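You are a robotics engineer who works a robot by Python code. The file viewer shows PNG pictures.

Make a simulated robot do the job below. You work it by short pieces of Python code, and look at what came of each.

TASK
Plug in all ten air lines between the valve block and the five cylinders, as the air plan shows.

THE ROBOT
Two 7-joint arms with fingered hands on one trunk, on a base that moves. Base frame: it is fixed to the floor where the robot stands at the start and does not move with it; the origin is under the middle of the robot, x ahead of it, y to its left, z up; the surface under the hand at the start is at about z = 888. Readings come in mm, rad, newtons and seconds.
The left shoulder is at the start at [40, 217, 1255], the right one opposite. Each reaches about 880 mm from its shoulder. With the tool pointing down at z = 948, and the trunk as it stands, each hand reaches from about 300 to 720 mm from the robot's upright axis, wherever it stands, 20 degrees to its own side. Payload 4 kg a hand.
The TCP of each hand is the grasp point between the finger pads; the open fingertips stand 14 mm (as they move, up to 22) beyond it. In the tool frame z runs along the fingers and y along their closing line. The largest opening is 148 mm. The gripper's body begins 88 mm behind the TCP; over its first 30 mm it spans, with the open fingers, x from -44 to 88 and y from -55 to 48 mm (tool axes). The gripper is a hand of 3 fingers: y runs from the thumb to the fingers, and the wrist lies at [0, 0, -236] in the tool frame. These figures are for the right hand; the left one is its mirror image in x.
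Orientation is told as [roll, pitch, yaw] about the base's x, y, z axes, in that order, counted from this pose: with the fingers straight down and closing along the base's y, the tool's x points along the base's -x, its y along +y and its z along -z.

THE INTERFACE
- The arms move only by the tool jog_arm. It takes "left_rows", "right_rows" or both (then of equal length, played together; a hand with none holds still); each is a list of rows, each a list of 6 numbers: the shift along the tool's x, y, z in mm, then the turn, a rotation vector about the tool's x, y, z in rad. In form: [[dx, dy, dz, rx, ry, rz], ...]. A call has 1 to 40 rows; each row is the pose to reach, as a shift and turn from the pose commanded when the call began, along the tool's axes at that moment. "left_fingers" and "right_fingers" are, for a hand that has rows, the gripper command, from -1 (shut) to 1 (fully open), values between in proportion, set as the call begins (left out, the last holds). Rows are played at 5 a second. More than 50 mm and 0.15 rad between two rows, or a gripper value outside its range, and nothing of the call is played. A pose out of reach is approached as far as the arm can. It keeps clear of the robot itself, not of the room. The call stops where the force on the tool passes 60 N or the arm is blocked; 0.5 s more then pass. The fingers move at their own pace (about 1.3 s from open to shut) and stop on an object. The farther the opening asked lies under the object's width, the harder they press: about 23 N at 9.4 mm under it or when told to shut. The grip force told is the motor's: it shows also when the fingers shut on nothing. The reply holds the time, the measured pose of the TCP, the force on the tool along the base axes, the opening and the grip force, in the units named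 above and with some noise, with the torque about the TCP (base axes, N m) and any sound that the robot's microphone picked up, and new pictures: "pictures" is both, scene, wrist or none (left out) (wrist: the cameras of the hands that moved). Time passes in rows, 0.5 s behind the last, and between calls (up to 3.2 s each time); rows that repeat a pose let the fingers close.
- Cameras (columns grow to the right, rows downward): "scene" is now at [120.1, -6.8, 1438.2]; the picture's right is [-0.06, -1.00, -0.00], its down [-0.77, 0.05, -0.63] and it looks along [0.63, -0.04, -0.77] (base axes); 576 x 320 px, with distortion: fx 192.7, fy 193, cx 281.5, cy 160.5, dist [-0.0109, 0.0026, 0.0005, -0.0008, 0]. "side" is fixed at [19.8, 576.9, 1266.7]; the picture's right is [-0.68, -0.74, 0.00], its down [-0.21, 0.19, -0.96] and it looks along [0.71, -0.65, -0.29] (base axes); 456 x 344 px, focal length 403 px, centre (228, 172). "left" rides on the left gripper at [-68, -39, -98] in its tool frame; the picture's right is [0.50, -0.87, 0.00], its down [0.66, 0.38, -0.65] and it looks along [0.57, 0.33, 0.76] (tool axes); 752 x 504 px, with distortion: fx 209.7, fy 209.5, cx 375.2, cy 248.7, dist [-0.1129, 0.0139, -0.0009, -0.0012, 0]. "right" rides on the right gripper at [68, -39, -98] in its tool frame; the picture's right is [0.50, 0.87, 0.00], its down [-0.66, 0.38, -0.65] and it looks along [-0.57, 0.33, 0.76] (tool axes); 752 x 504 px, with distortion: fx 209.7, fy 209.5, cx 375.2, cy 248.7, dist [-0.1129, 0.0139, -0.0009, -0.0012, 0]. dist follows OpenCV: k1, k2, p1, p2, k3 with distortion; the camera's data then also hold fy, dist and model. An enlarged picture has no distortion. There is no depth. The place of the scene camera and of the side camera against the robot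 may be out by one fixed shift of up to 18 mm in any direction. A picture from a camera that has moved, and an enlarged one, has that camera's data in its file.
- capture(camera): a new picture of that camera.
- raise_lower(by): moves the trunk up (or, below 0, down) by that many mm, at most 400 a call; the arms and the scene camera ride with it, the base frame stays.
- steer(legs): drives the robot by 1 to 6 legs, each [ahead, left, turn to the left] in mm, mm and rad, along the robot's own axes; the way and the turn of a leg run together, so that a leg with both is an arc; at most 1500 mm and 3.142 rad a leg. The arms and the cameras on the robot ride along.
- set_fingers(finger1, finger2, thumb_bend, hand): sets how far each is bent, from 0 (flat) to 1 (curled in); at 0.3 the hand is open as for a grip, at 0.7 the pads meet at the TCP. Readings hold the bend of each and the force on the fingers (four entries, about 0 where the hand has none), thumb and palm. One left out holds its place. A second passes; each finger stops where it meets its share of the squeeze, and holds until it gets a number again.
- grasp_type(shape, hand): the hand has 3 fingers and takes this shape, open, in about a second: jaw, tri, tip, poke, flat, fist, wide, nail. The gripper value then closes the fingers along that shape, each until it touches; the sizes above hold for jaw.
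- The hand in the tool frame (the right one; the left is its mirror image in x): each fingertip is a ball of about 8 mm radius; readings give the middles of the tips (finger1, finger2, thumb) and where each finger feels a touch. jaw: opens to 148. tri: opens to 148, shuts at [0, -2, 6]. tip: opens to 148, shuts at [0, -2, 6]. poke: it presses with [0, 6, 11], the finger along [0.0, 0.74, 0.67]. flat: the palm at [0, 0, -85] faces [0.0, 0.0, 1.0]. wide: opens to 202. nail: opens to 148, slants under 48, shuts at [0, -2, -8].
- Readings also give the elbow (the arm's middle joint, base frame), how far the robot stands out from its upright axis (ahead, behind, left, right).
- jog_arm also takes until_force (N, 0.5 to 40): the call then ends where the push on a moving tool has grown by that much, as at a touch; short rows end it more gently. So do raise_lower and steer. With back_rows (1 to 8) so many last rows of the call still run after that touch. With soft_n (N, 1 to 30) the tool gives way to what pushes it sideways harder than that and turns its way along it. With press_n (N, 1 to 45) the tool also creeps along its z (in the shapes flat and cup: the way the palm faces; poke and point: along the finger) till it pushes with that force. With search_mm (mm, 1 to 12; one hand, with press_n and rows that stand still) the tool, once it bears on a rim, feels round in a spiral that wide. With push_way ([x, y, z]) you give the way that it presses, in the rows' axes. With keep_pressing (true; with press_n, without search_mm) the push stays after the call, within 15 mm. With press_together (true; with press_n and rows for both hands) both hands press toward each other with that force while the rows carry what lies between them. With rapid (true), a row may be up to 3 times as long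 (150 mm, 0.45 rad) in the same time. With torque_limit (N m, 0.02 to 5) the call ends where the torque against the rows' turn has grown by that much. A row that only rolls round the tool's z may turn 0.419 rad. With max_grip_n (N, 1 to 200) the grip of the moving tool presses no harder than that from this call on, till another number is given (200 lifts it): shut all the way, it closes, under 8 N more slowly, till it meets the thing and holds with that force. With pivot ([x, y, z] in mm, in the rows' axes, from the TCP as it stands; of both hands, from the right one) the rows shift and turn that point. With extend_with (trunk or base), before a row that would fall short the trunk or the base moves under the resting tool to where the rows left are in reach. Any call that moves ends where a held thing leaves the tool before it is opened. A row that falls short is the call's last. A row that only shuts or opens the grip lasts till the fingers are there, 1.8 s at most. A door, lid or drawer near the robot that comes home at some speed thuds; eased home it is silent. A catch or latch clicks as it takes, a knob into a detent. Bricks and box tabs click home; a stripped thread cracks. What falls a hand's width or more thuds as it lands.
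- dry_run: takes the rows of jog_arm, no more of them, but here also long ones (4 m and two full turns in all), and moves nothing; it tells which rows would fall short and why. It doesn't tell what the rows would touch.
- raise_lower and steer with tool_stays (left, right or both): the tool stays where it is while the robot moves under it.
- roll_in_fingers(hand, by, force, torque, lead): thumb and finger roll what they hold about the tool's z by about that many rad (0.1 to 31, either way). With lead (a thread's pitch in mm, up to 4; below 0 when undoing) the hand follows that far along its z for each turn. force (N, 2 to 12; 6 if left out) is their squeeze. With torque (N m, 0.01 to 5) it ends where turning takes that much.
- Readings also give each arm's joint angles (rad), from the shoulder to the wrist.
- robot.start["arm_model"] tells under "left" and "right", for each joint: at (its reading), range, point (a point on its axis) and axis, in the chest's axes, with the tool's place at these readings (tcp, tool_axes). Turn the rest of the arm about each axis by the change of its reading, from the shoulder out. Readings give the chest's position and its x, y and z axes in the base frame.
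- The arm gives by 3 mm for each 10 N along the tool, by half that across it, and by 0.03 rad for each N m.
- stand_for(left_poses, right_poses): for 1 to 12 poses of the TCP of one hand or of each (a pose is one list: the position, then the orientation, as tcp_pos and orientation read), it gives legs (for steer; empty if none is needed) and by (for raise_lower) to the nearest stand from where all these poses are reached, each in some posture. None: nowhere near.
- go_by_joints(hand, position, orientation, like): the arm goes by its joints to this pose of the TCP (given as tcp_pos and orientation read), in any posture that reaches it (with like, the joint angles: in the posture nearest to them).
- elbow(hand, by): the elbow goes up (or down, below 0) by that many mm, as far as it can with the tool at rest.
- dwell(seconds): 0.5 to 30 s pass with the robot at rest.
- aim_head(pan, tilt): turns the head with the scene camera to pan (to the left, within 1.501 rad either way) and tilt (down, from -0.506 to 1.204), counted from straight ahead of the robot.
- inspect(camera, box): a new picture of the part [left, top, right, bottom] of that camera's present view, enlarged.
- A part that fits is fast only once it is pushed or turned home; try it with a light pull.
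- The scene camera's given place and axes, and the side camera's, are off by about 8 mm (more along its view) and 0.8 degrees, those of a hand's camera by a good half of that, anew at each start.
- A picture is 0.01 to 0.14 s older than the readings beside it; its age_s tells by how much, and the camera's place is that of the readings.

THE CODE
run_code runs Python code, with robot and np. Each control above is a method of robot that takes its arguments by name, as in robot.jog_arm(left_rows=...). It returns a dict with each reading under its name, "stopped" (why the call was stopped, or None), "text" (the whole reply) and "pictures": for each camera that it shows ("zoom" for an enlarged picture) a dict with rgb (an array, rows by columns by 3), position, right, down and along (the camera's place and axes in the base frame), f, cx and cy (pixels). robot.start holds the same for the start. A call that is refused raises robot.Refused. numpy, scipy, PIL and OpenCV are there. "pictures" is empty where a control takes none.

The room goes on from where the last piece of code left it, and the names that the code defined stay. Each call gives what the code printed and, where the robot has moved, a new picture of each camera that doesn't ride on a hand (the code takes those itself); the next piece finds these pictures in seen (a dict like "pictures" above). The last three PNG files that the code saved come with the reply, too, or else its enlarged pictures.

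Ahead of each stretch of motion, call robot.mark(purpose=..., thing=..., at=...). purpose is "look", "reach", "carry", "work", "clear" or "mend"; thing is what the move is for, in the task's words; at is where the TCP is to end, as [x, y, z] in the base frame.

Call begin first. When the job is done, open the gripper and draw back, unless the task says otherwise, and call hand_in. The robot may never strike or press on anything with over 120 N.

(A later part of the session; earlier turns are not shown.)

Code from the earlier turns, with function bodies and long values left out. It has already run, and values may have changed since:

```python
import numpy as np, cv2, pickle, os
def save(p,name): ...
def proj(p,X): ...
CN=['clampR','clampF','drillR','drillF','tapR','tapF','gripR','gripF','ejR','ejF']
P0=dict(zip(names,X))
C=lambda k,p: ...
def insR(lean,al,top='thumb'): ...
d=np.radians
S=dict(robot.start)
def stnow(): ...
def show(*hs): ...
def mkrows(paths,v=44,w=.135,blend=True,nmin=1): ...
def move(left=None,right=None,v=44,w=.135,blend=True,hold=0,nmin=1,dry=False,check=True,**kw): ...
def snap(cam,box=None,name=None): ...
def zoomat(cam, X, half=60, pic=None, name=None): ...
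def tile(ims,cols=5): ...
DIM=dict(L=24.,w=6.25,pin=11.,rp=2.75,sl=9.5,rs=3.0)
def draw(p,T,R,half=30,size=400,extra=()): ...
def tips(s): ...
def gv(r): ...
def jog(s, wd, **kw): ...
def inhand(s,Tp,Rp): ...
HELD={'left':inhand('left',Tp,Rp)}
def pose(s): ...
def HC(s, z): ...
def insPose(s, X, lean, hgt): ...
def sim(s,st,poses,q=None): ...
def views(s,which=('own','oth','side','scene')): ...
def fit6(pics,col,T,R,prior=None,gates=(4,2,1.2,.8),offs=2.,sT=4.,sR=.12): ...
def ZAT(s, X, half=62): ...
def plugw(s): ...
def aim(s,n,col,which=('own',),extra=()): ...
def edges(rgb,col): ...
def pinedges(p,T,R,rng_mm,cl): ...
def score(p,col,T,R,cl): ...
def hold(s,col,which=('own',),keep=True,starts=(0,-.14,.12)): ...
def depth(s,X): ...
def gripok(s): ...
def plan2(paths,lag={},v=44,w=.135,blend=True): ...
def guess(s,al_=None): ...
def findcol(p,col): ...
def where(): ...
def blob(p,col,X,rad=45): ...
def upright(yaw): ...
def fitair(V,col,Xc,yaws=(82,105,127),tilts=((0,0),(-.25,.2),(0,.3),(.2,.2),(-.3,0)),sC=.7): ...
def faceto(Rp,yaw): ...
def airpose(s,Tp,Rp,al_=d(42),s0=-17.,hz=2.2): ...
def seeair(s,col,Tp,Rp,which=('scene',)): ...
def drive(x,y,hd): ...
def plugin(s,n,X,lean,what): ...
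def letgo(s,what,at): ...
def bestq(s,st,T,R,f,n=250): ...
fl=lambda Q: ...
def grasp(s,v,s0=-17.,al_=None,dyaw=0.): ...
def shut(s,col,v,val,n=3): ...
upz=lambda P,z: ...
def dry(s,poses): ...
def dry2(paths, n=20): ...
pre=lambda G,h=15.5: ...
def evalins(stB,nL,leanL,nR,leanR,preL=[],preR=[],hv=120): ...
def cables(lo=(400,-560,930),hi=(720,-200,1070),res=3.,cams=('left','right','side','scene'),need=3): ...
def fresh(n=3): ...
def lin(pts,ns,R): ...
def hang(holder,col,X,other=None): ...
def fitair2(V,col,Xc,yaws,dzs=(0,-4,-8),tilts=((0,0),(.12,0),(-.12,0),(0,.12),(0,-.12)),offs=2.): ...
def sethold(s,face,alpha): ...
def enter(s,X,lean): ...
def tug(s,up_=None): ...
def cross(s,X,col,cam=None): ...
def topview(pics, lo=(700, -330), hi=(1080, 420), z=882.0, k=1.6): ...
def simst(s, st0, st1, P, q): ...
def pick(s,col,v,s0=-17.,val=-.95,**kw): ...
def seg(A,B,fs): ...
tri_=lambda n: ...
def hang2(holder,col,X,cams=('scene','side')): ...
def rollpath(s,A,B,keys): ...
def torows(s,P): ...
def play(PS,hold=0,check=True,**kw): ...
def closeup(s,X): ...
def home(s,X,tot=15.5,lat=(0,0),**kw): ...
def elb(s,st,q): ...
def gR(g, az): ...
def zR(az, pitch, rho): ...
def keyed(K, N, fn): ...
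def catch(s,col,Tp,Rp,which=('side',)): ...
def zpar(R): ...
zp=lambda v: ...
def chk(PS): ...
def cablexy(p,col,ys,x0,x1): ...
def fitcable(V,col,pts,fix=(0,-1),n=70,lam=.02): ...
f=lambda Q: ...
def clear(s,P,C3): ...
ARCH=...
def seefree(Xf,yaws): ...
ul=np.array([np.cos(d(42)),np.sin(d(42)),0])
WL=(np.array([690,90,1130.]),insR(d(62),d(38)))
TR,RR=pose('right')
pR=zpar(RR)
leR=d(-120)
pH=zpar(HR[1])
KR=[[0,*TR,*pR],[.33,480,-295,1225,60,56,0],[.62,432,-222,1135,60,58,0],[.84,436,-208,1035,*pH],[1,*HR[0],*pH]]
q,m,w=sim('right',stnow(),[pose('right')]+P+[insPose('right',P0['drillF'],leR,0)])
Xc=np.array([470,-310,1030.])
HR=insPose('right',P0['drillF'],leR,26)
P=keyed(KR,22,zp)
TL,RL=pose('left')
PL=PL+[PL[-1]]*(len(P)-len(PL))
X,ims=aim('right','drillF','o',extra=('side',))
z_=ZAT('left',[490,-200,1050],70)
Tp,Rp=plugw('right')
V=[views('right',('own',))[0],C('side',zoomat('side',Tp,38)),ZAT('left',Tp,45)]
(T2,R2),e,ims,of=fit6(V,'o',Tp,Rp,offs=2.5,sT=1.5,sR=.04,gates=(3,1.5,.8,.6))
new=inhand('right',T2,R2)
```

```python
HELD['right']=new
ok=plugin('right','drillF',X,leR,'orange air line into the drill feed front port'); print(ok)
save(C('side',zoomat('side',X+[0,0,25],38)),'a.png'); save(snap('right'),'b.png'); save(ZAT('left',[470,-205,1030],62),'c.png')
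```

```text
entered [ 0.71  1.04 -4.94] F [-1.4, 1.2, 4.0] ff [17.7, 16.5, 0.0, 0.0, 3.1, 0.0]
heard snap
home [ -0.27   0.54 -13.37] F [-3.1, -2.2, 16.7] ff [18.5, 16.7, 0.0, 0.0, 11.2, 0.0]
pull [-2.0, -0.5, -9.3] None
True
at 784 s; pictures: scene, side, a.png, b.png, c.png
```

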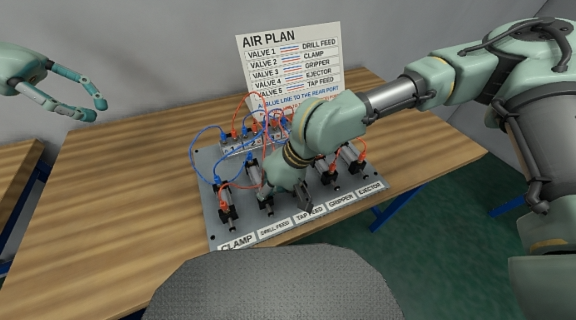

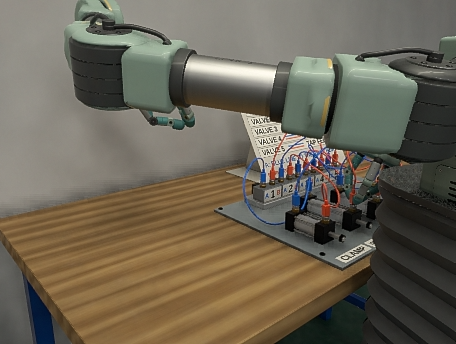

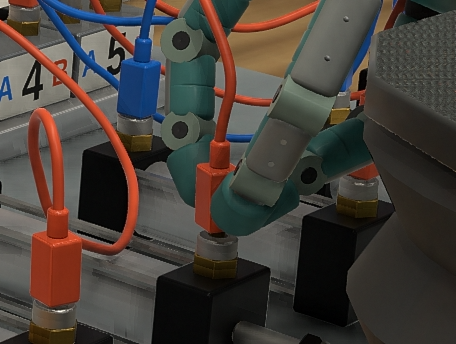

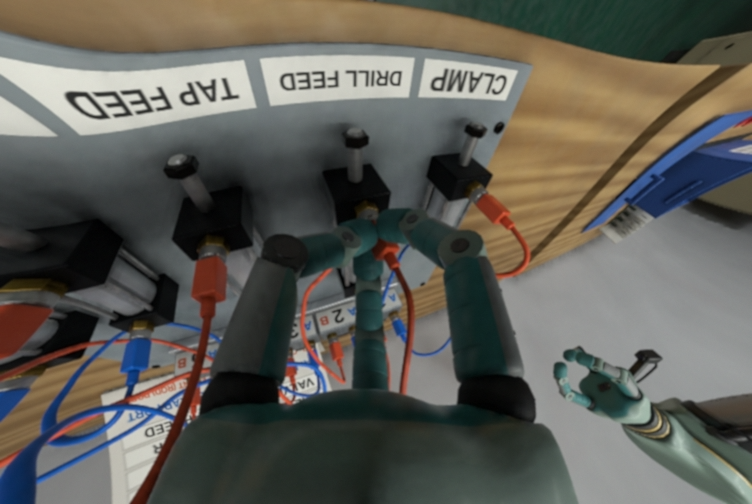

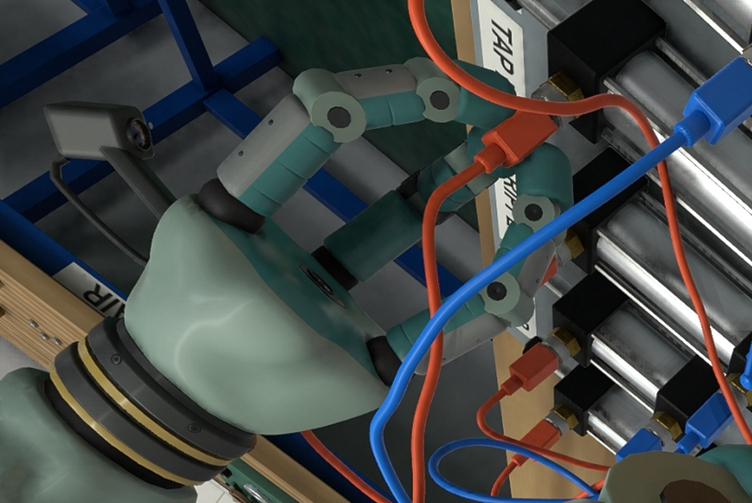

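```python
TR,RR=pose('right'); ur=np.array([np.cos(d(-132)),np.sin(d(-132)),0]); WR=(np.array([400,-270,1210.]),insR(d(-115),d(35)))
letgo('right','orange air line at the drill feed front port',WR[0])
r=move(right=[(TR+24*ur+[0,0,32],RR)],v=12,until_force=4)
print(S['right_ft_force'],S['right_finger forces'])
save(C('side',zoomat('side',X+[0,0,25],38)),'a.png'); save(snap('right'),'b.png'); save(ZAT('left',[470,-205,1030],62),'c.png')
```

```text
open [0.1, 0.0, 0.1, 0.0, 1.2, 0.0] [-0.7, -1.3, 0.7]
[-1.1, 0.1, 0.2] [0.1, 0.1, 0.1, 0.0, 0.0, 0.0]
at 787 s; pictures: scene, side, a.png, b.png, c.png
```

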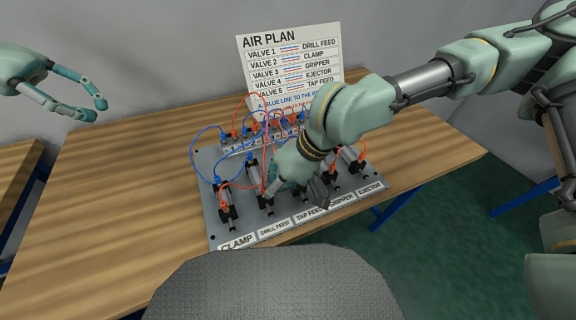

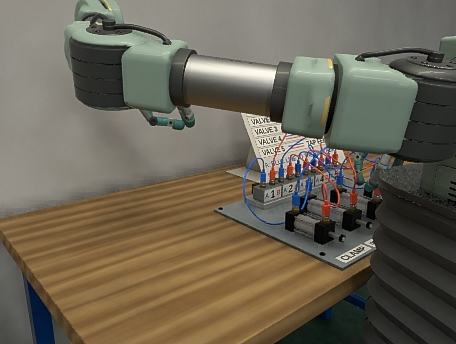

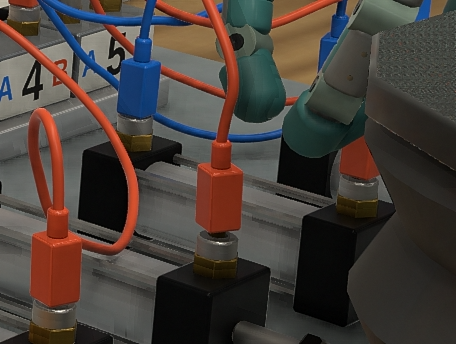

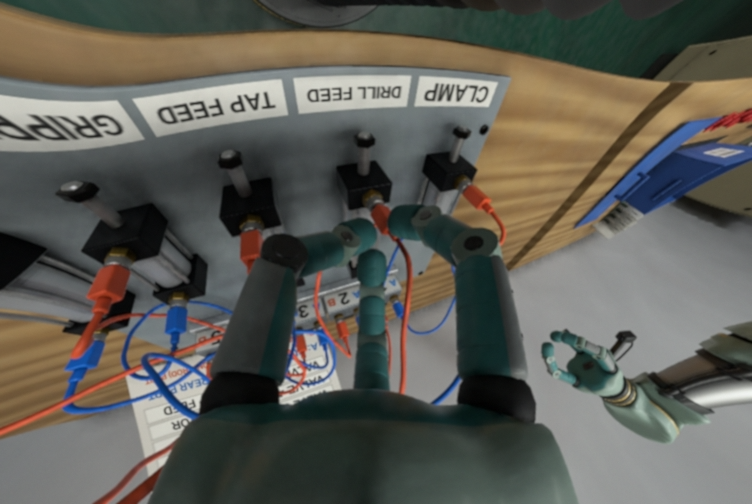

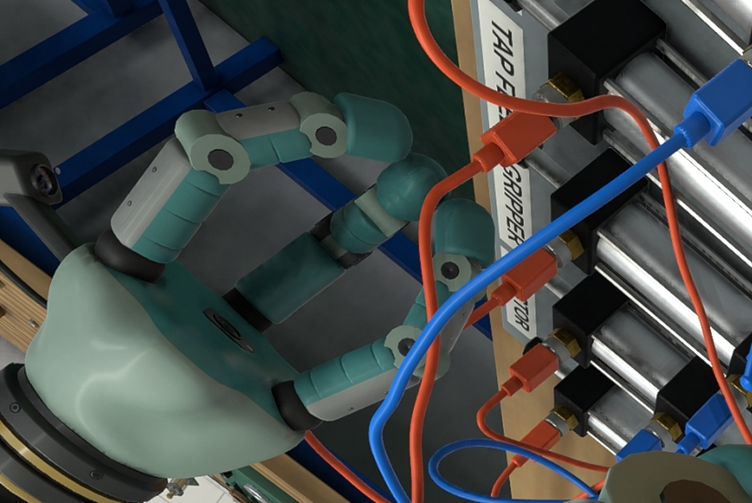

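```python
def crop(cam,X,half_mm=16,size=300,box=38):
    p=C(cam,zoomat(cam,X,box)) if cam in('side','scene') else ZAT(cam,X,62)
    if p is None: return np.zeros((size,size,3),np.uint8)
    c=proj(p,X)[0]; sc_=p['f']/((np.array(X)-p['position'])@p['along']); k=size/(2*half_mm*sc_)
    return cv2.warpAffine(p['rgb'],np.array([[k,0,size/2-k*c[0]],[0,k,size/2-k*c[1]]]),(size,size),flags=cv2.INTER_CUBIC)
ims=[]
for n in ('drillF','clampF','clampR','drillR','tapF','tapR','1A','1B','2A','2B'):
    im=crop('side',P0[n]+[0,0,2]); cv2.putText(im,n,(4,16),0,.55,(255,255,0),1); ims.append(im)
save(tile(ims,5),'a.png')
```

```text
at 787 s; pictures: a.png
```

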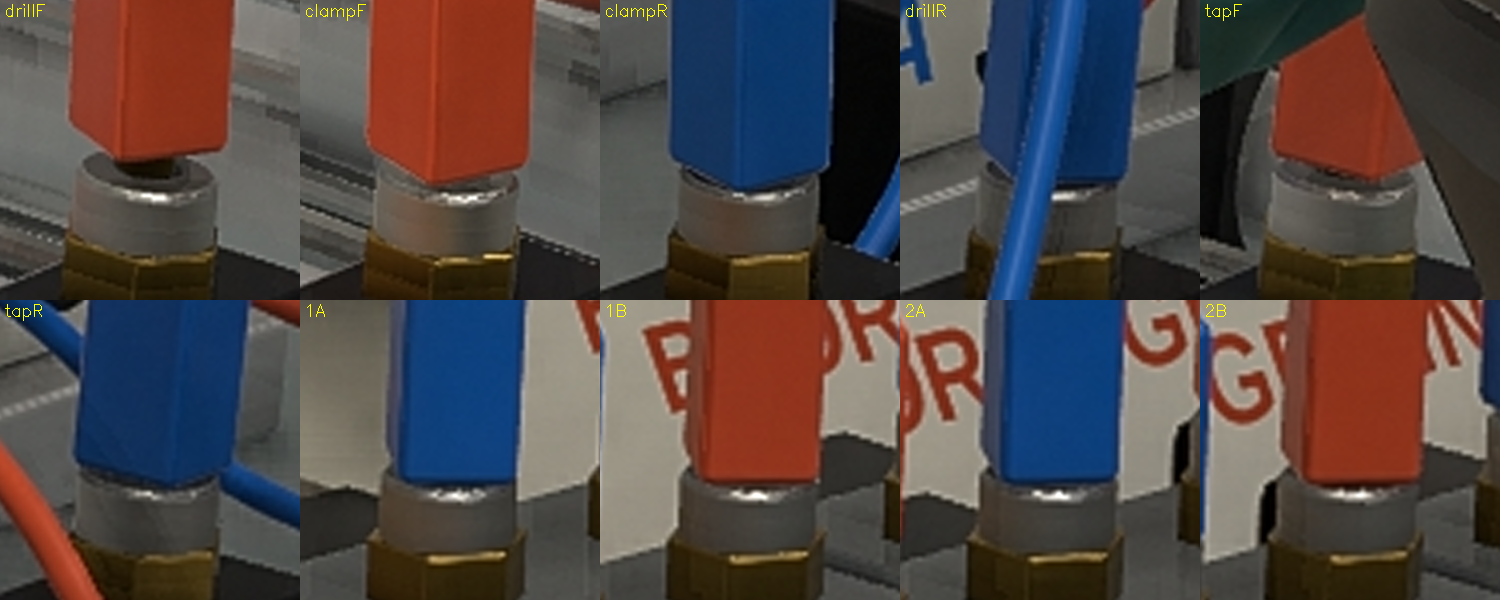

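```python
def seat(n,col,cam='side'):
    X0=np.array(P0[n],float); p=C(cam,zoomat(cam,X0+[0,0,12],38 if cam=='side' else 48)) if cam in('side','scene') else ZAT(cam,X0+[0,0,12],62)
    if p is None: return None
    cl=edges(p['rgb'],col)[2]; best=None
    for yw in (0,22,45,67):
        Rp=upright(d(yw))
        pr=lambda T,R:np.r_[(T[:2]-X0[:2])@np.array([[*(p['along'][:2]/np.linalg.norm(p['along'][:2]))]]).T/.1,R[:2,0]/.01]
        (T2,R2),e,ims,of=fit6([p],col,X0+[0,0,1],Rp,prior=pr,sT=4,sR=.6,gates=(3,1.5,.8))
        sc_=score(p,col,T2,R2,cl)
        if best is None or sc_<best[0]: best=(sc_,T2,R2,e,ims[0])
    im=best[4].copy(); cv2.putText(im,'%s %.1f'%(n,best[1][2]-X0[2]),(4,22),0,.7,(255,255,0),2)
    return best[1],best[2],im
colof=lambda n:'b' if n[-1] in 'AR' else 'o'
ims=[]; SE={}
for n in ('drillF','clampF','clampR','drillR','tapF','tapR','1A','1B','2A','2B'):
    SE[n]=seat(n,colof(n)); ims.append(cv2.resize(SE[n][2],(300,300))); print(n,(SE[n][0]-P0[n]).round(1),'yaw %.0f'%np.degrees(np.arctan2(SE[n][1][1,2],SE[n][1][0,2])))
save(tile(ims,5),'a.png')
```

```text
drillF [0.7 0.8 3.2] yaw 56
clampF [0.5 0.5 1. ] yaw 69
clampR [0.3 0.3 0.2] yaw -9
drillR [-0.4 -0.5  0.3] yaw 56
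tapF [0.6 0.7 1.8] yaw 18
tapR [-0.4 -0.4  0.4] yaw 1
1A [-0.4 -0.5  0.2] yaw 45
1B [-0.2 -0.3  0.3] yaw 48
2A [-0.4 -0.4  0.5] yaw 42
2B [-0.2 -0.2  0.4] yaw 47
at 787 s; pictures: a.png
```

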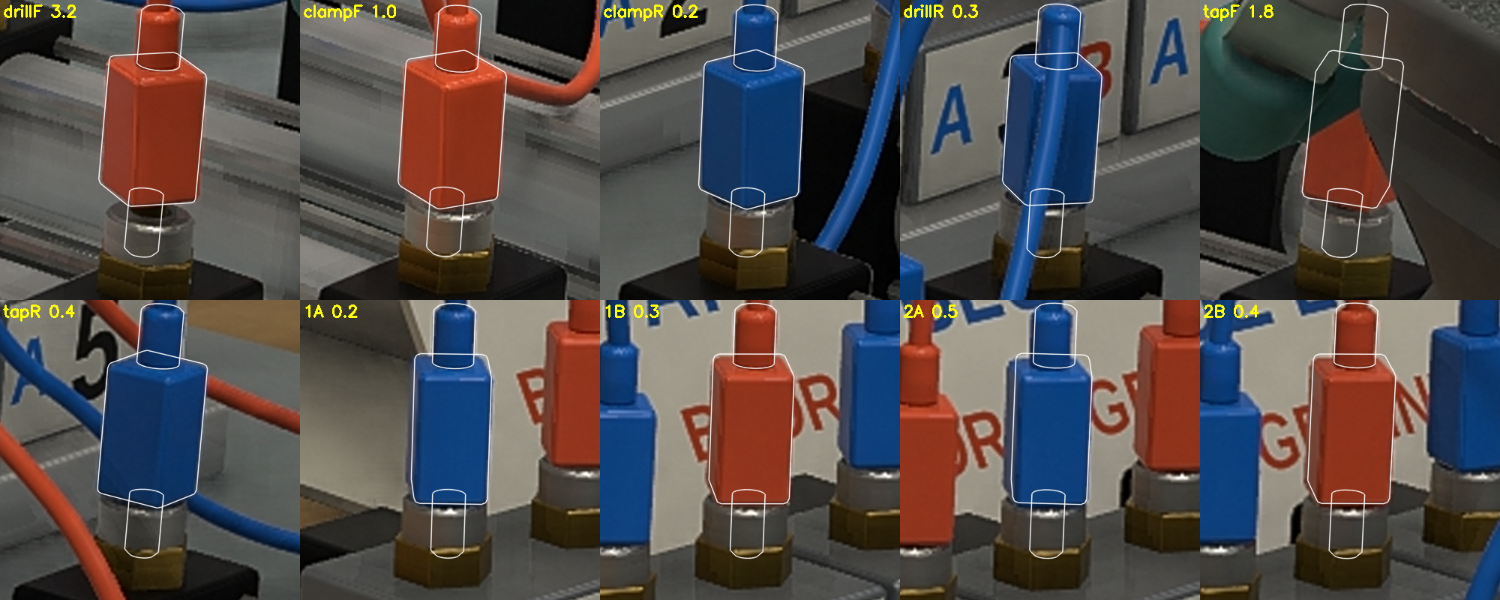

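```python
Tp=np.array(X)+[0,0,2.9]; Rp=faceto(upright(d(57)),d(-120))
G=airpose('right',Tp,Rp,al_=d(34),s0=-16.,hz=2.2); print(G[0],TR)
robot.mark(purpose='mend',thing='orange plug in the drill feed front port, press it fully home',at=[float(x) for x in G[0]])
r=move(right=[G],v=12,hold=1,right_fingers=gv(19.5),until_force=4); print(S['right_ft_force'],S['right_finger forces'])
V=[ZAT('right',Tp-12*Rp[:,0],70),C('side',zoomat('side',Tp,38))]
(T2,R2),e,ims,of=fit6(V,'o',Tp,Rp,offs=1.5,sT=2,sR=.03); print(T2-X,R2[:,0],np.degrees(np.arctan2(R2[1,2],R2[0,2])),e,of)
tp=(tips('right')-T2)@R2; print(tp.round(1),'mid',((tp[0]+tp[1])/2).round(1)); save(np.hstack(ims),'a.png')
```

```text
[ 449.96 -209.17  961.76] [ 451.9  -205.36  962.59]
[0.6, 0.4, -0.7] [0.1, 0.1, 0.1, 0.0, 0.0, 0.0]
[1.8  1.57 2.48] [-0.01 -0.04 -1.  ] -123.25799856988674 0.13022732211511084 [-0.86 -0.93  1.04]
[[-17.2 -16.1   3.6]
 [-15.5  17.7   3.1]
 [  2.1   0.7  26.9]] mid [-16.4   0.8   3.3]
at 790 s; pictures: scene, side, a.png
```

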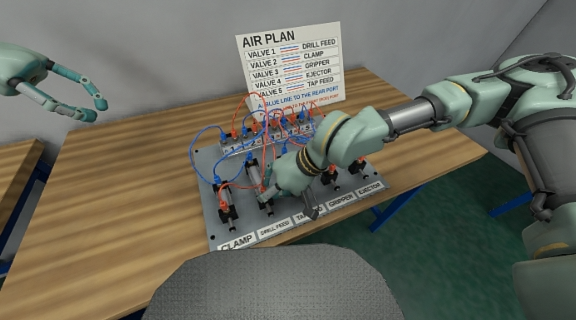

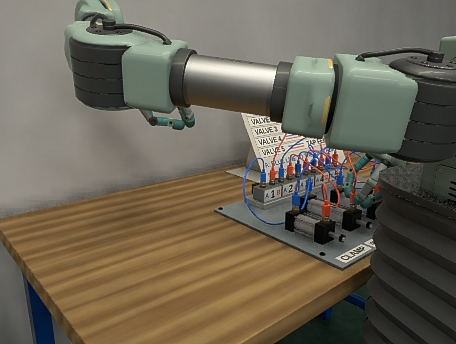

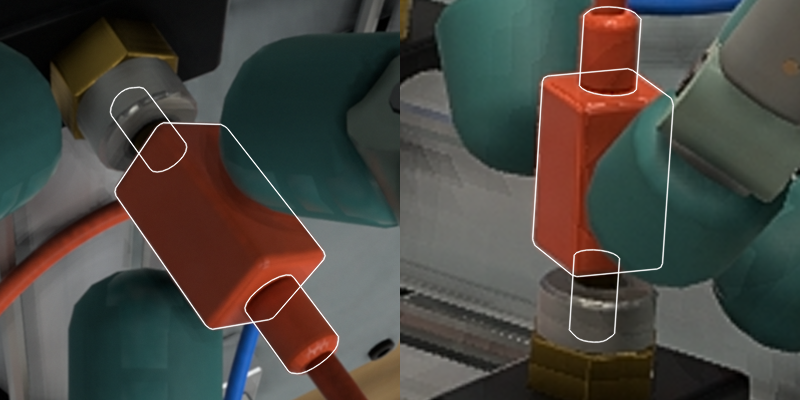

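```python
mid=(tp[0]+tp[1])/2; dv=R2@(np.array([-16.8,0,1.0])-mid)
r=jog('right',[dv]*4,right_fingers=-.95); print('ff',S['right_finger forces'],'w',S['right_grip_width'],'F',S['right_ft_force'],pose('right')[0])
im0=crop('side',P0['drillF']+[0,0,2])
if gripok('right'):
    F=np.array(S['right_ft_force']); lat=np.array([F[0],F[1],0])*.15
    r=jog('right',[lat+[0,0,-z_] for z_ in (2,4,6,8,10,11.5,11.5)],until_force=20); print('F',S['right_ft_force'],'ff',S['right_finger forces'],pose('right')[0],r.get('heard'))
save(np.hstack([im0,crop('side',P0['drillF']+[0,0,2]),crop('side',P0['clampF']+[0,0,2]),crop('side',P0['clampR']+[0,0,2])]),'a.png')
```

```text
ff [14.4, 14.1, 0.0, 0.0, 10.8, 0.1] w 11.1 F [2.4, 1.3, -0.1] [ 451.26 -206.91  959.83]
F [-1.9, -2.0, 13.4] ff [18.8, 18.6, 0.0, 0.0, 15.7, 0.1] [ 451.25 -207.21  955.03] None
at 793 s; pictures: scene, side, a.png
```

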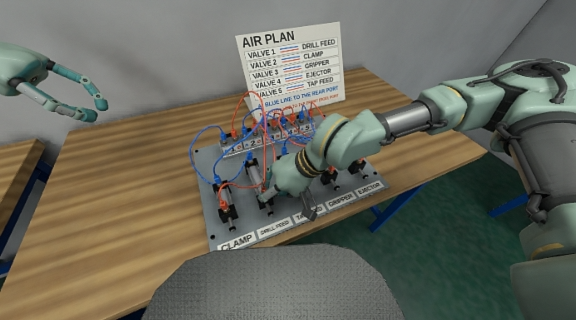

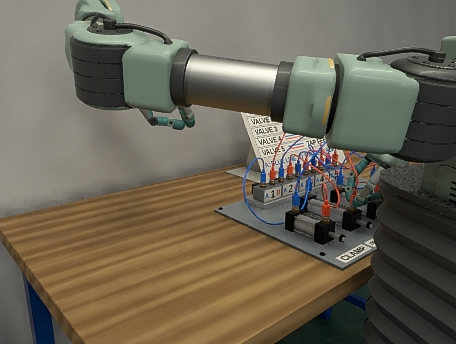

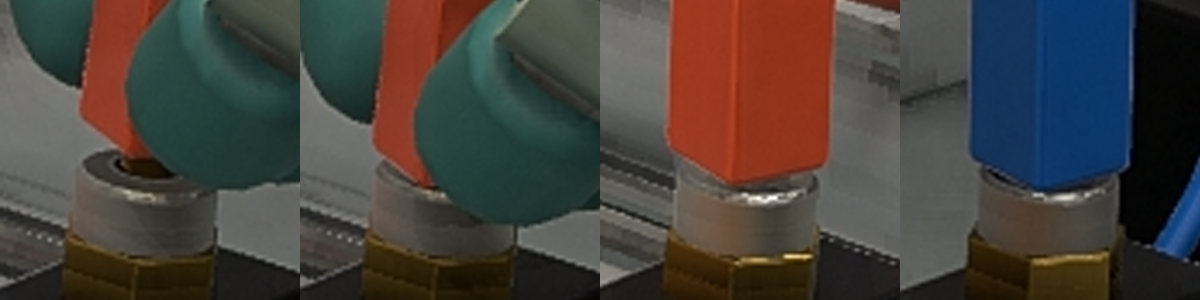

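```python
r=jog('right',[[0,0,-z_] for z_ in (2,4,4)],until_force=9); print('F',S['right_ft_force'],'ff',S['right_finger forces'],pose('right')[0],r.get('heard'))
im1=crop('side',P0['drillF']+[0,0,2]); F=np.array(S['right_ft_force'])
upz=float(np.clip((F[2]-5)*.6,0,9)); r=jog('right',[[0,0,upz*.5],[0,0,upz]]); print('eased',S['right_ft_force'])
HELD['right']=guess('right',d(34)); TR,RR=pose('right')
letgo('right','orange air line at the drill feed front port',WR[0])
r=move(right=[(TR+26*ur+[0,0,30],RR)],v=12,until_force=4); print(S['right_ft_force'],S['right_finger forces'])
s_=seat('drillF','o'); print(s_[0]-P0['drillF'])
save(np.hstack([im1,crop('side',P0['drillF']+[0,0,2]),crop('side',P0['clampF']+[0,0,2]),crop('side',P0['clampR']+[0,0,2]),cv2.resize(s_[2],(300,300))]),'a.png'); save(ZAT('left',[470,-205,1030],62),'b.png')
```

```text
F [-2.5, -3.2, 17.8] ff [19.0, 19.2, 0.0, 0.0, 17.0, 0.1] [ 450.43 -207.09  952.92] None
eased [-2.8, -0.1, 3.5]
open [0.0, 0.0, 0.1, 0.1, 5.9, 0.0] [-2.5, -1.5, 1.5]
[-0.2, -1.2, -0.2] [0.0, 0.1, 0.0, 0.0, 0.1, 0.0]
[0.22 0.24 0.08]
at 798 s; pictures: scene, side, a.png, b.png
```

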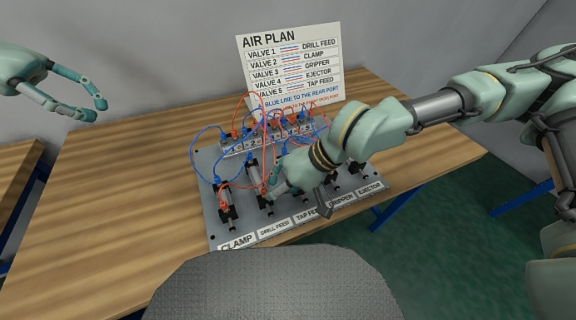

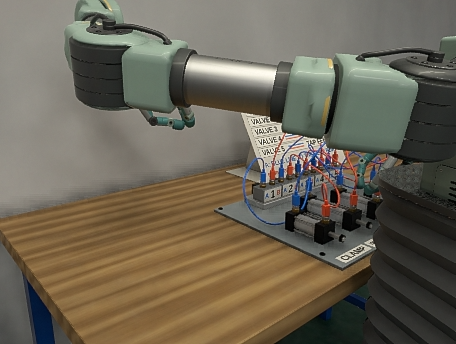

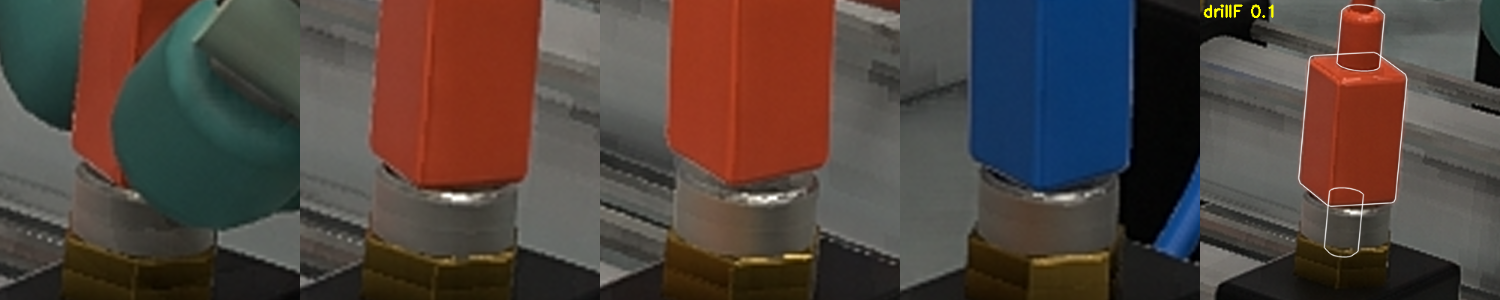

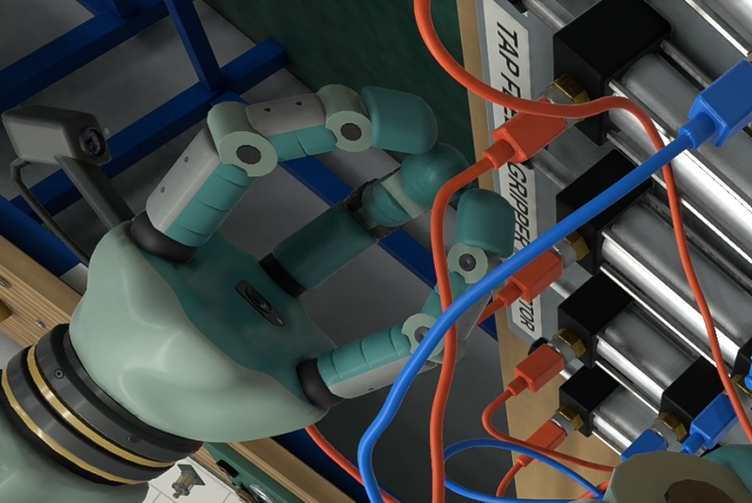

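```python
ims=[]
for n,cam in (('3A','side'),('3B','side'),('4A','side'),('4B','side'),('5A','side'),('5B','side'),('gripR','side'),('ejR','side'),('tapF','left'),('gripF','left'),('ejF','left'),('tapF','right'),('gripF','right'),('ejF','right'),('gripR','right'),('ejR','right'),('clampF','right'),('tapR','right')):
    im=crop(cam,P0[n]+[0,0,6],half_mm=22,size=250); cv2.putText(im,n+' '+cam,(4,16),0,.55,(255,255,0),1); ims.append(im)
save(tile(ims,6),'a.png')
```

```text
at 798 s; pictures: a.png
```

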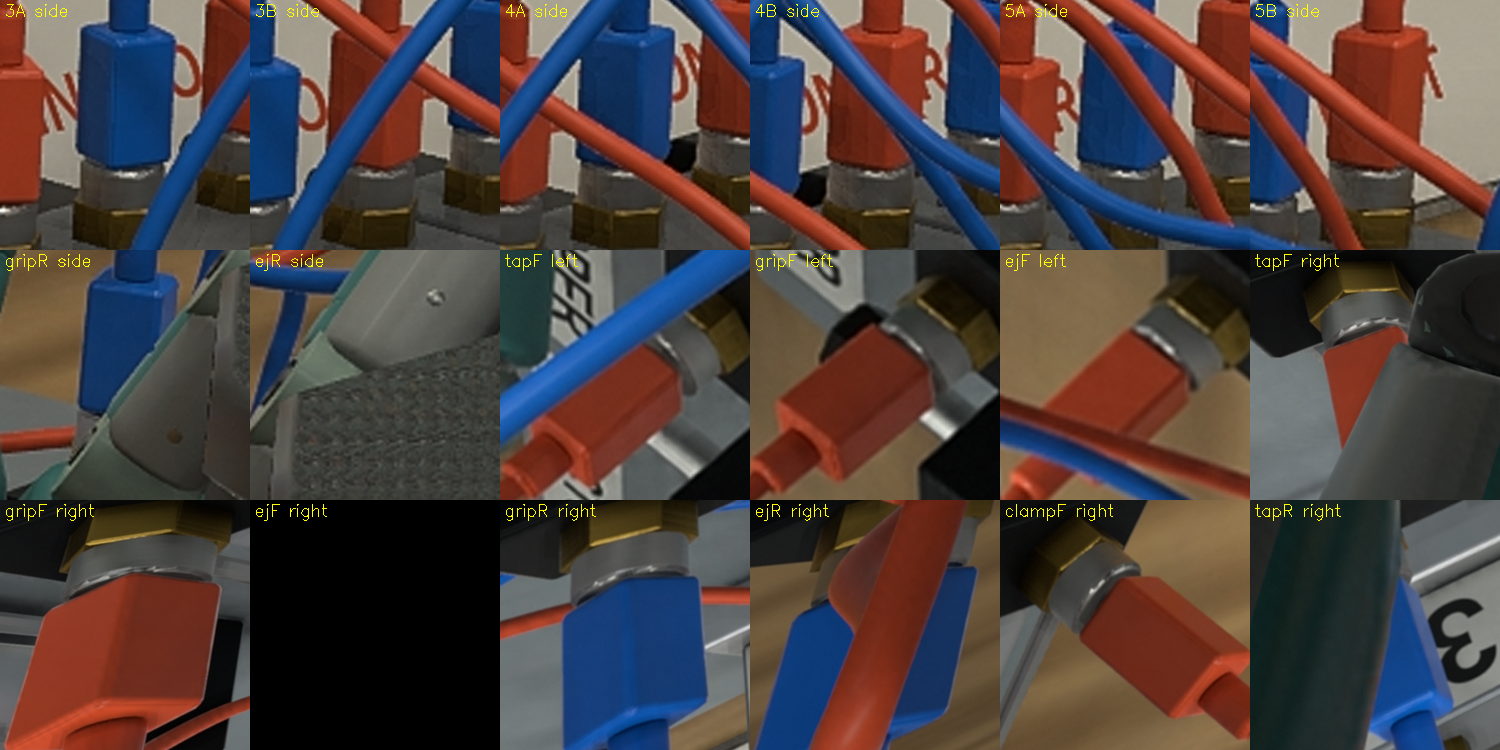

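```python
for cam in ('left','scene'):
    ims=[]
    for n in ('clampF','drillF','tapF','gripF','ejF','clampR','drillR','tapR','gripR','ejR'):
        try:
            s_=seat(n,colof(n),cam)
        except Exception as ex: s_=None
        if s_ is None: ims.append(np.zeros((300,300,3),np.uint8)); continue
        ims.append(cv2.resize(s_[2],(300,300))); print(cam,n,(s_[0]-P0[n]).round(1))
    save(tile(ims,5),'a.png' if cam=='left' else 'b.png')
```

```text
left clampF [1.  0.2 0.6]
left drillF [ 1.8  0.3 -0.1]
left tapF [1.8 0.3 1.6]
left gripF [1.2 0.2 0.5]
left ejF [2.7 0.5 0.8]
left clampR [ 0.6  0.1 -0. ]
left drillR [0.9 0.2 0.6]
left tapR [1.5 0.3 0.7]
left gripR [0.7 0.1 0.3]
left ejR [0. 0. 1.]
scene clampF [-1.  -2.2 -0. ]
scene drillF [-1.2 -2.7 -0.5]
scene tapF [0. 0. 1.]
scene gripF [-0.3 -0.7  0.4]
scene ejF [0. 0. 1.]
scene clampR [-1.  -2.1 -0.8]
scene drillR [-1.6 -3.5 -0.6]
scene tapR [-1.7 -3.6 -0.1]
scene gripR [0. 0. 1.]
scene ejR [0. 0. 1.]
at 798 s; pictures: a.png, b.png
```

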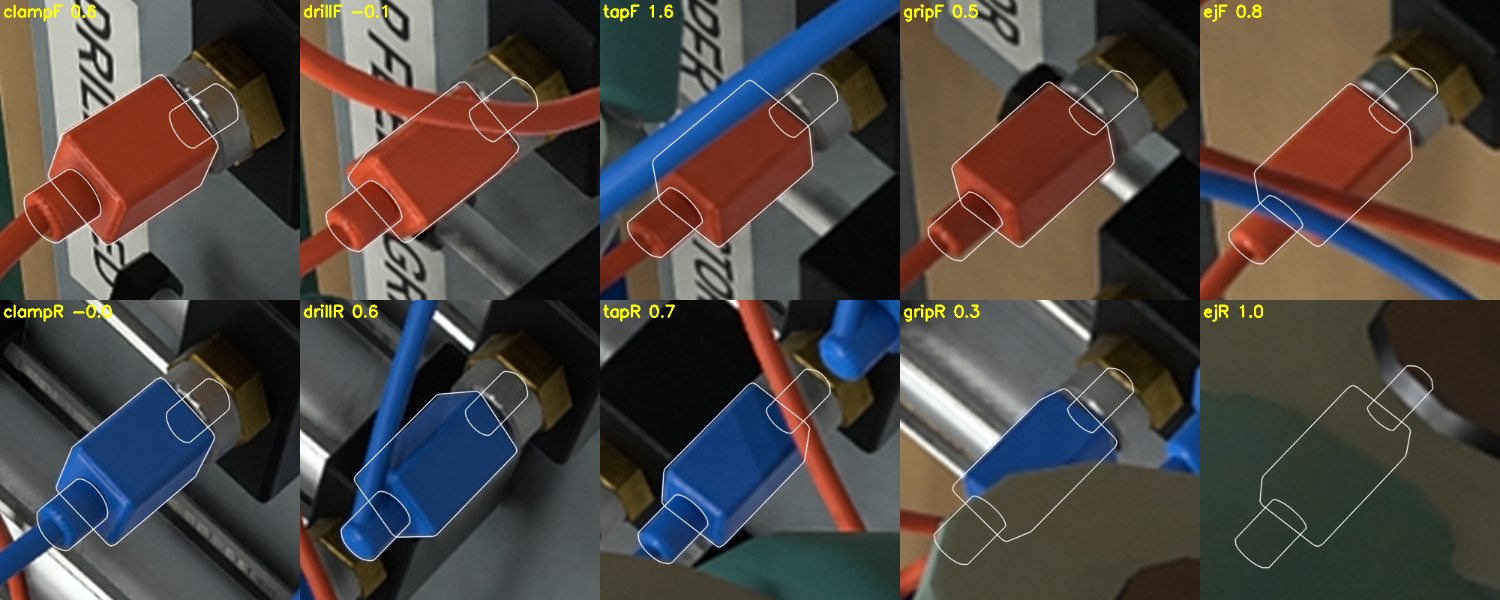

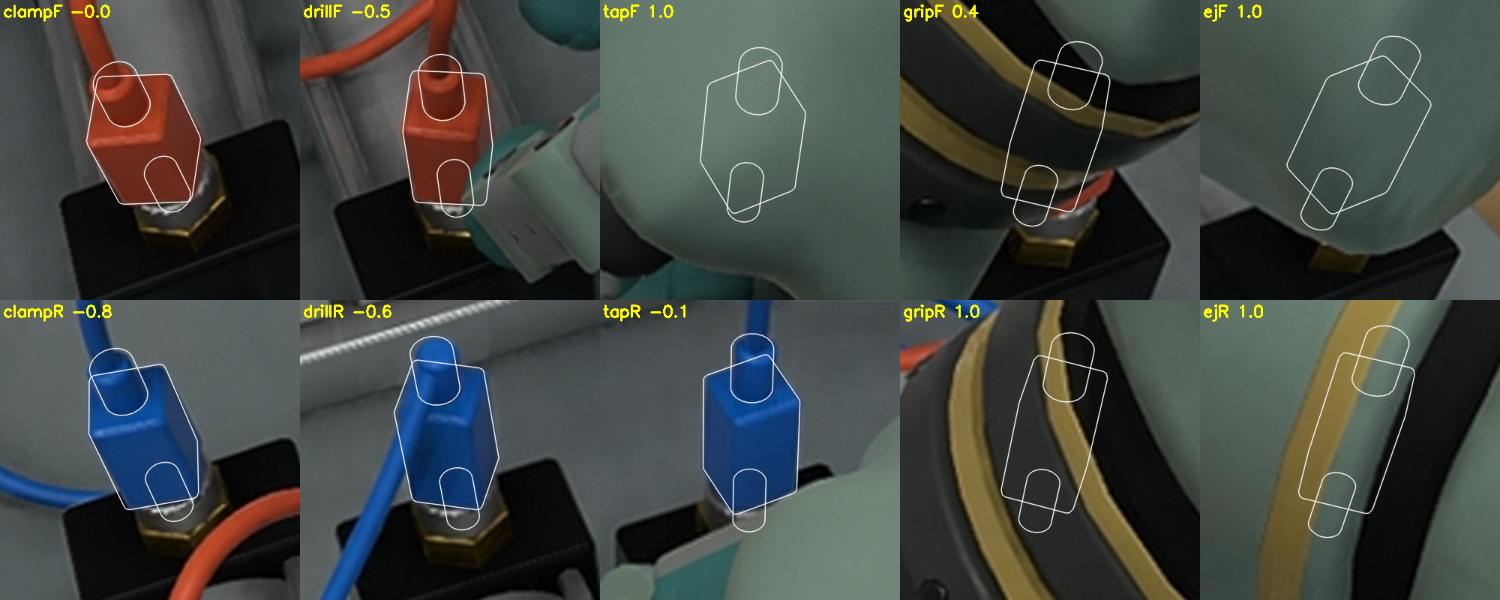

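```python
pr_=HC('right',snap('right')); pl_=ZAT('left',[455,-330,1020],62); 
save(pr_,'a.png'); save(pl_,'b.png')
im=pl_['rgb'].copy()
for z_ in range(975,1120,25):
    u=proj(pl_,[P0['tapF'][0],P0['tapF'][1],z_])[0]; cv2.circle(im,(int(u[0]),int(u[1])),3,(0,255,0),-1)
im2=pr_['rgb'].copy()
for z_ in range(975,1120,25):
    u=proj(pr_,[P0['tapF'][0],P0['tapF'][1],z_])[0]
    if np.all(np.abs(u)<2000): cv2.circle(im2,(int(u[0]),int(u[1])),3,(0,255,0),-1)
save(im2,'a.png'); save(im,'b.png'); print({n:P0[n].round() for n in CN})
```

```text
{'clampR': array([ 540., -103.,  943.]), 'clampF': array([ 460., -100.,  943.]), 'drillR': array([ 581., -204.,  943.]), 'drillF': array([ 456., -200.,  943.]), 'tapR': array([ 558., -303.,  943.]), 'tapF': array([ 453., -299.,  943.]), 'gripR': array([ 519., -402.,  943.]), 'gripF': array([ 449., -399.,  943.]), 'ejR': array([ 535., -503.,  943.]), 'ejF': array([ 445., -499.,  943.])}
at 798 s; pictures: a.png, b.png
```

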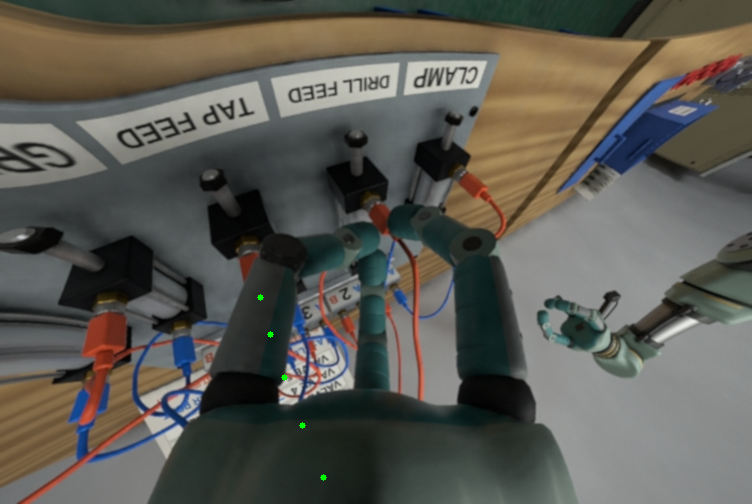

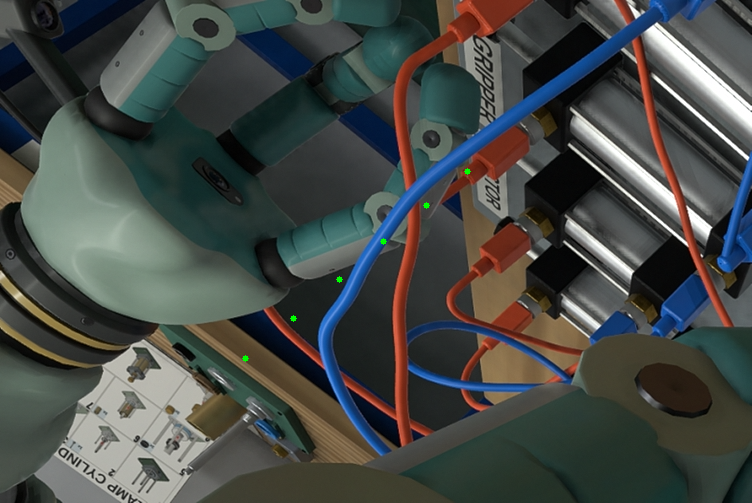

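```python
TR,RR=pose('right'); W1=(np.array([405,-235,1150.]),insR(d(-122),d(36)))
robot.mark(purpose='clear',thing='orange air line at the drill feed front port',at=[405.,-235.,1150.])
r=move(right=[(TR+[-16,-6,50],RR),W1],v=30,hold=1); show('right')
Xc=np.array([470,-340,1020.])
V=[HC('right',snap('right')),ZAT('left',Xc,70),C('scene',zoomat('scene',Xc,80)),C('side',zoomat('side',Xc,60))]
save(V[0],'a.png'); save(V[1],'b.png'); save(np.hstack([V[2]['rgb'],cv2.resize(V[3]['rgb'],(424,320))]),'c.png')
for cam in ('side','left','right'):
    s_=seat('tapF','o',cam); print(cam,(s_[0]-P0['tapF']).round(1),'yaw %.0f'%np.degrees(np.arctan2(s_[1][1,2],s_[1][0,2])))
```

```text
right T [ 403.7 -234.6 1149.9] F [0.5, 0.6, 0.5] tq [0.0, -0.02, 0.03] w 6.6 gf 0.0 q [ 2.12  0.77 -1.68  2.38  2.17 -1.02  0.52]
   tips [[16.8, 11.1, 6.1], [-17.4, 9.0, 5.8], [0.3, -3.3, 0.2]] ff [0.0, 0.1, 0.0, 0.0, 0.1, 0.0] bend [0.64, 0.64, 0.69] []
t 799.9 base [96.7, -81.5, -0.373] 1206.2
side [-0.1 -0.1  0.6] yaw 51
left [1.7 0.3 1.2] yaw 2
right [-0.3  1.   0.6] yaw -2
at 800 s; pictures: scene, side, a.png, b.png, c.png
```

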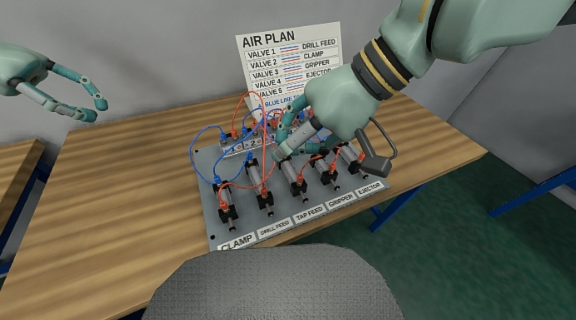

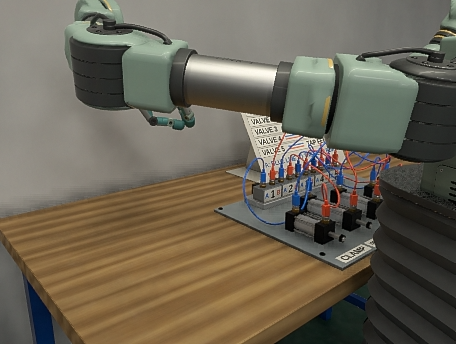

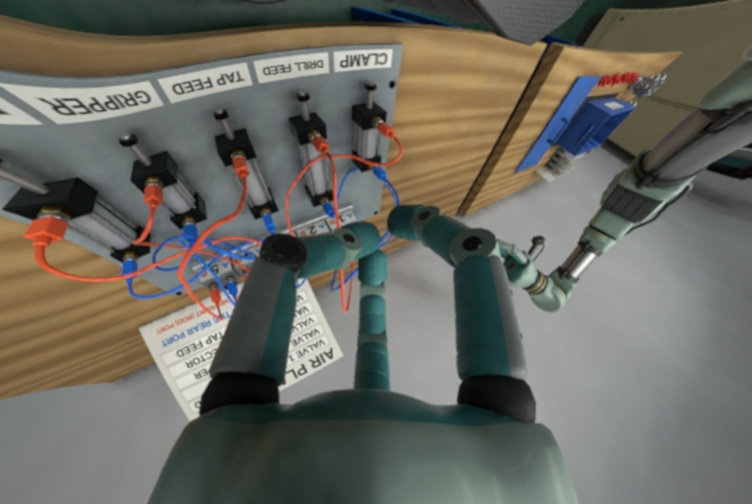

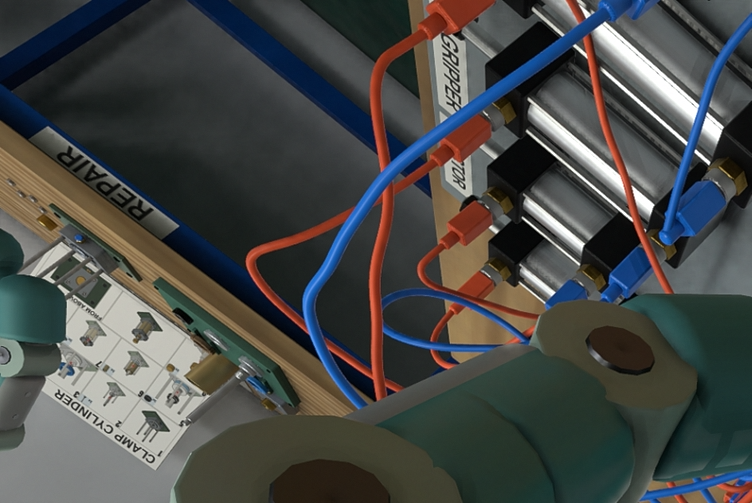

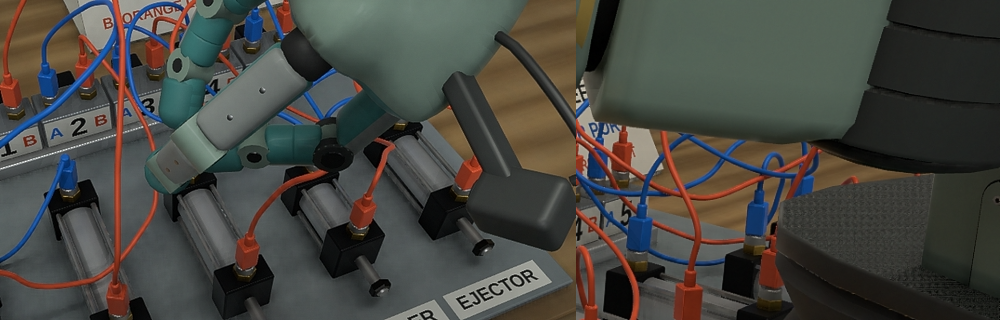

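```python
for cam,fn in (('right','a.png'),('scene','b.png')):
    ims=[]; out=[]
    for n in ('clampF','drillF','tapF','gripF','ejF','clampR','drillR','tapR','gripR','ejR'):
        try: s_=seat(n,colof(n),cam)
        except Exception as ex: s_=None
        if s_ is None: ims.append(np.zeros((300,300,3),np.uint8)); continue
        ims.append(cv2.resize(s_[2],(300,300))); out.append((n,round(float(s_[0][2]-P0[n][2]),1)))
    print(cam,out); save(tile(ims,5),fn)
ims=[]
for n in ('tapF','clampF','drillF','tapR','gripR','ejR'):
    im=crop('side',P0[n]+[0,0,2],size=250); cv2.putText(im,n,(4,16),0,.55,(255,255,0),1); ims.append(im)
save(tile(ims,6),'c.png')
```

```text
right [('clampF', 1.6), ('drillF', 0.3), ('tapF', 0.6), ('gripF', -0.8), ('ejF', -0.7), ('clampR', 0.3), ('drillR', -0.4), ('tapR', -0.3), ('gripR', 0.3), ('ejR', -0.5)]
scene [('clampF', -0.0), ('drillF', -0.7), ('tapF', 0.4), ('gripF', -0.9), ('ejF', 0.6), ('clampR', -0.9), ('drillR', -0.6), ('tapR', 1.0), ('gripR', 1.0), ('ejR', 1.0)]
at 800 s; pictures: a.png, b.png, c.png
```

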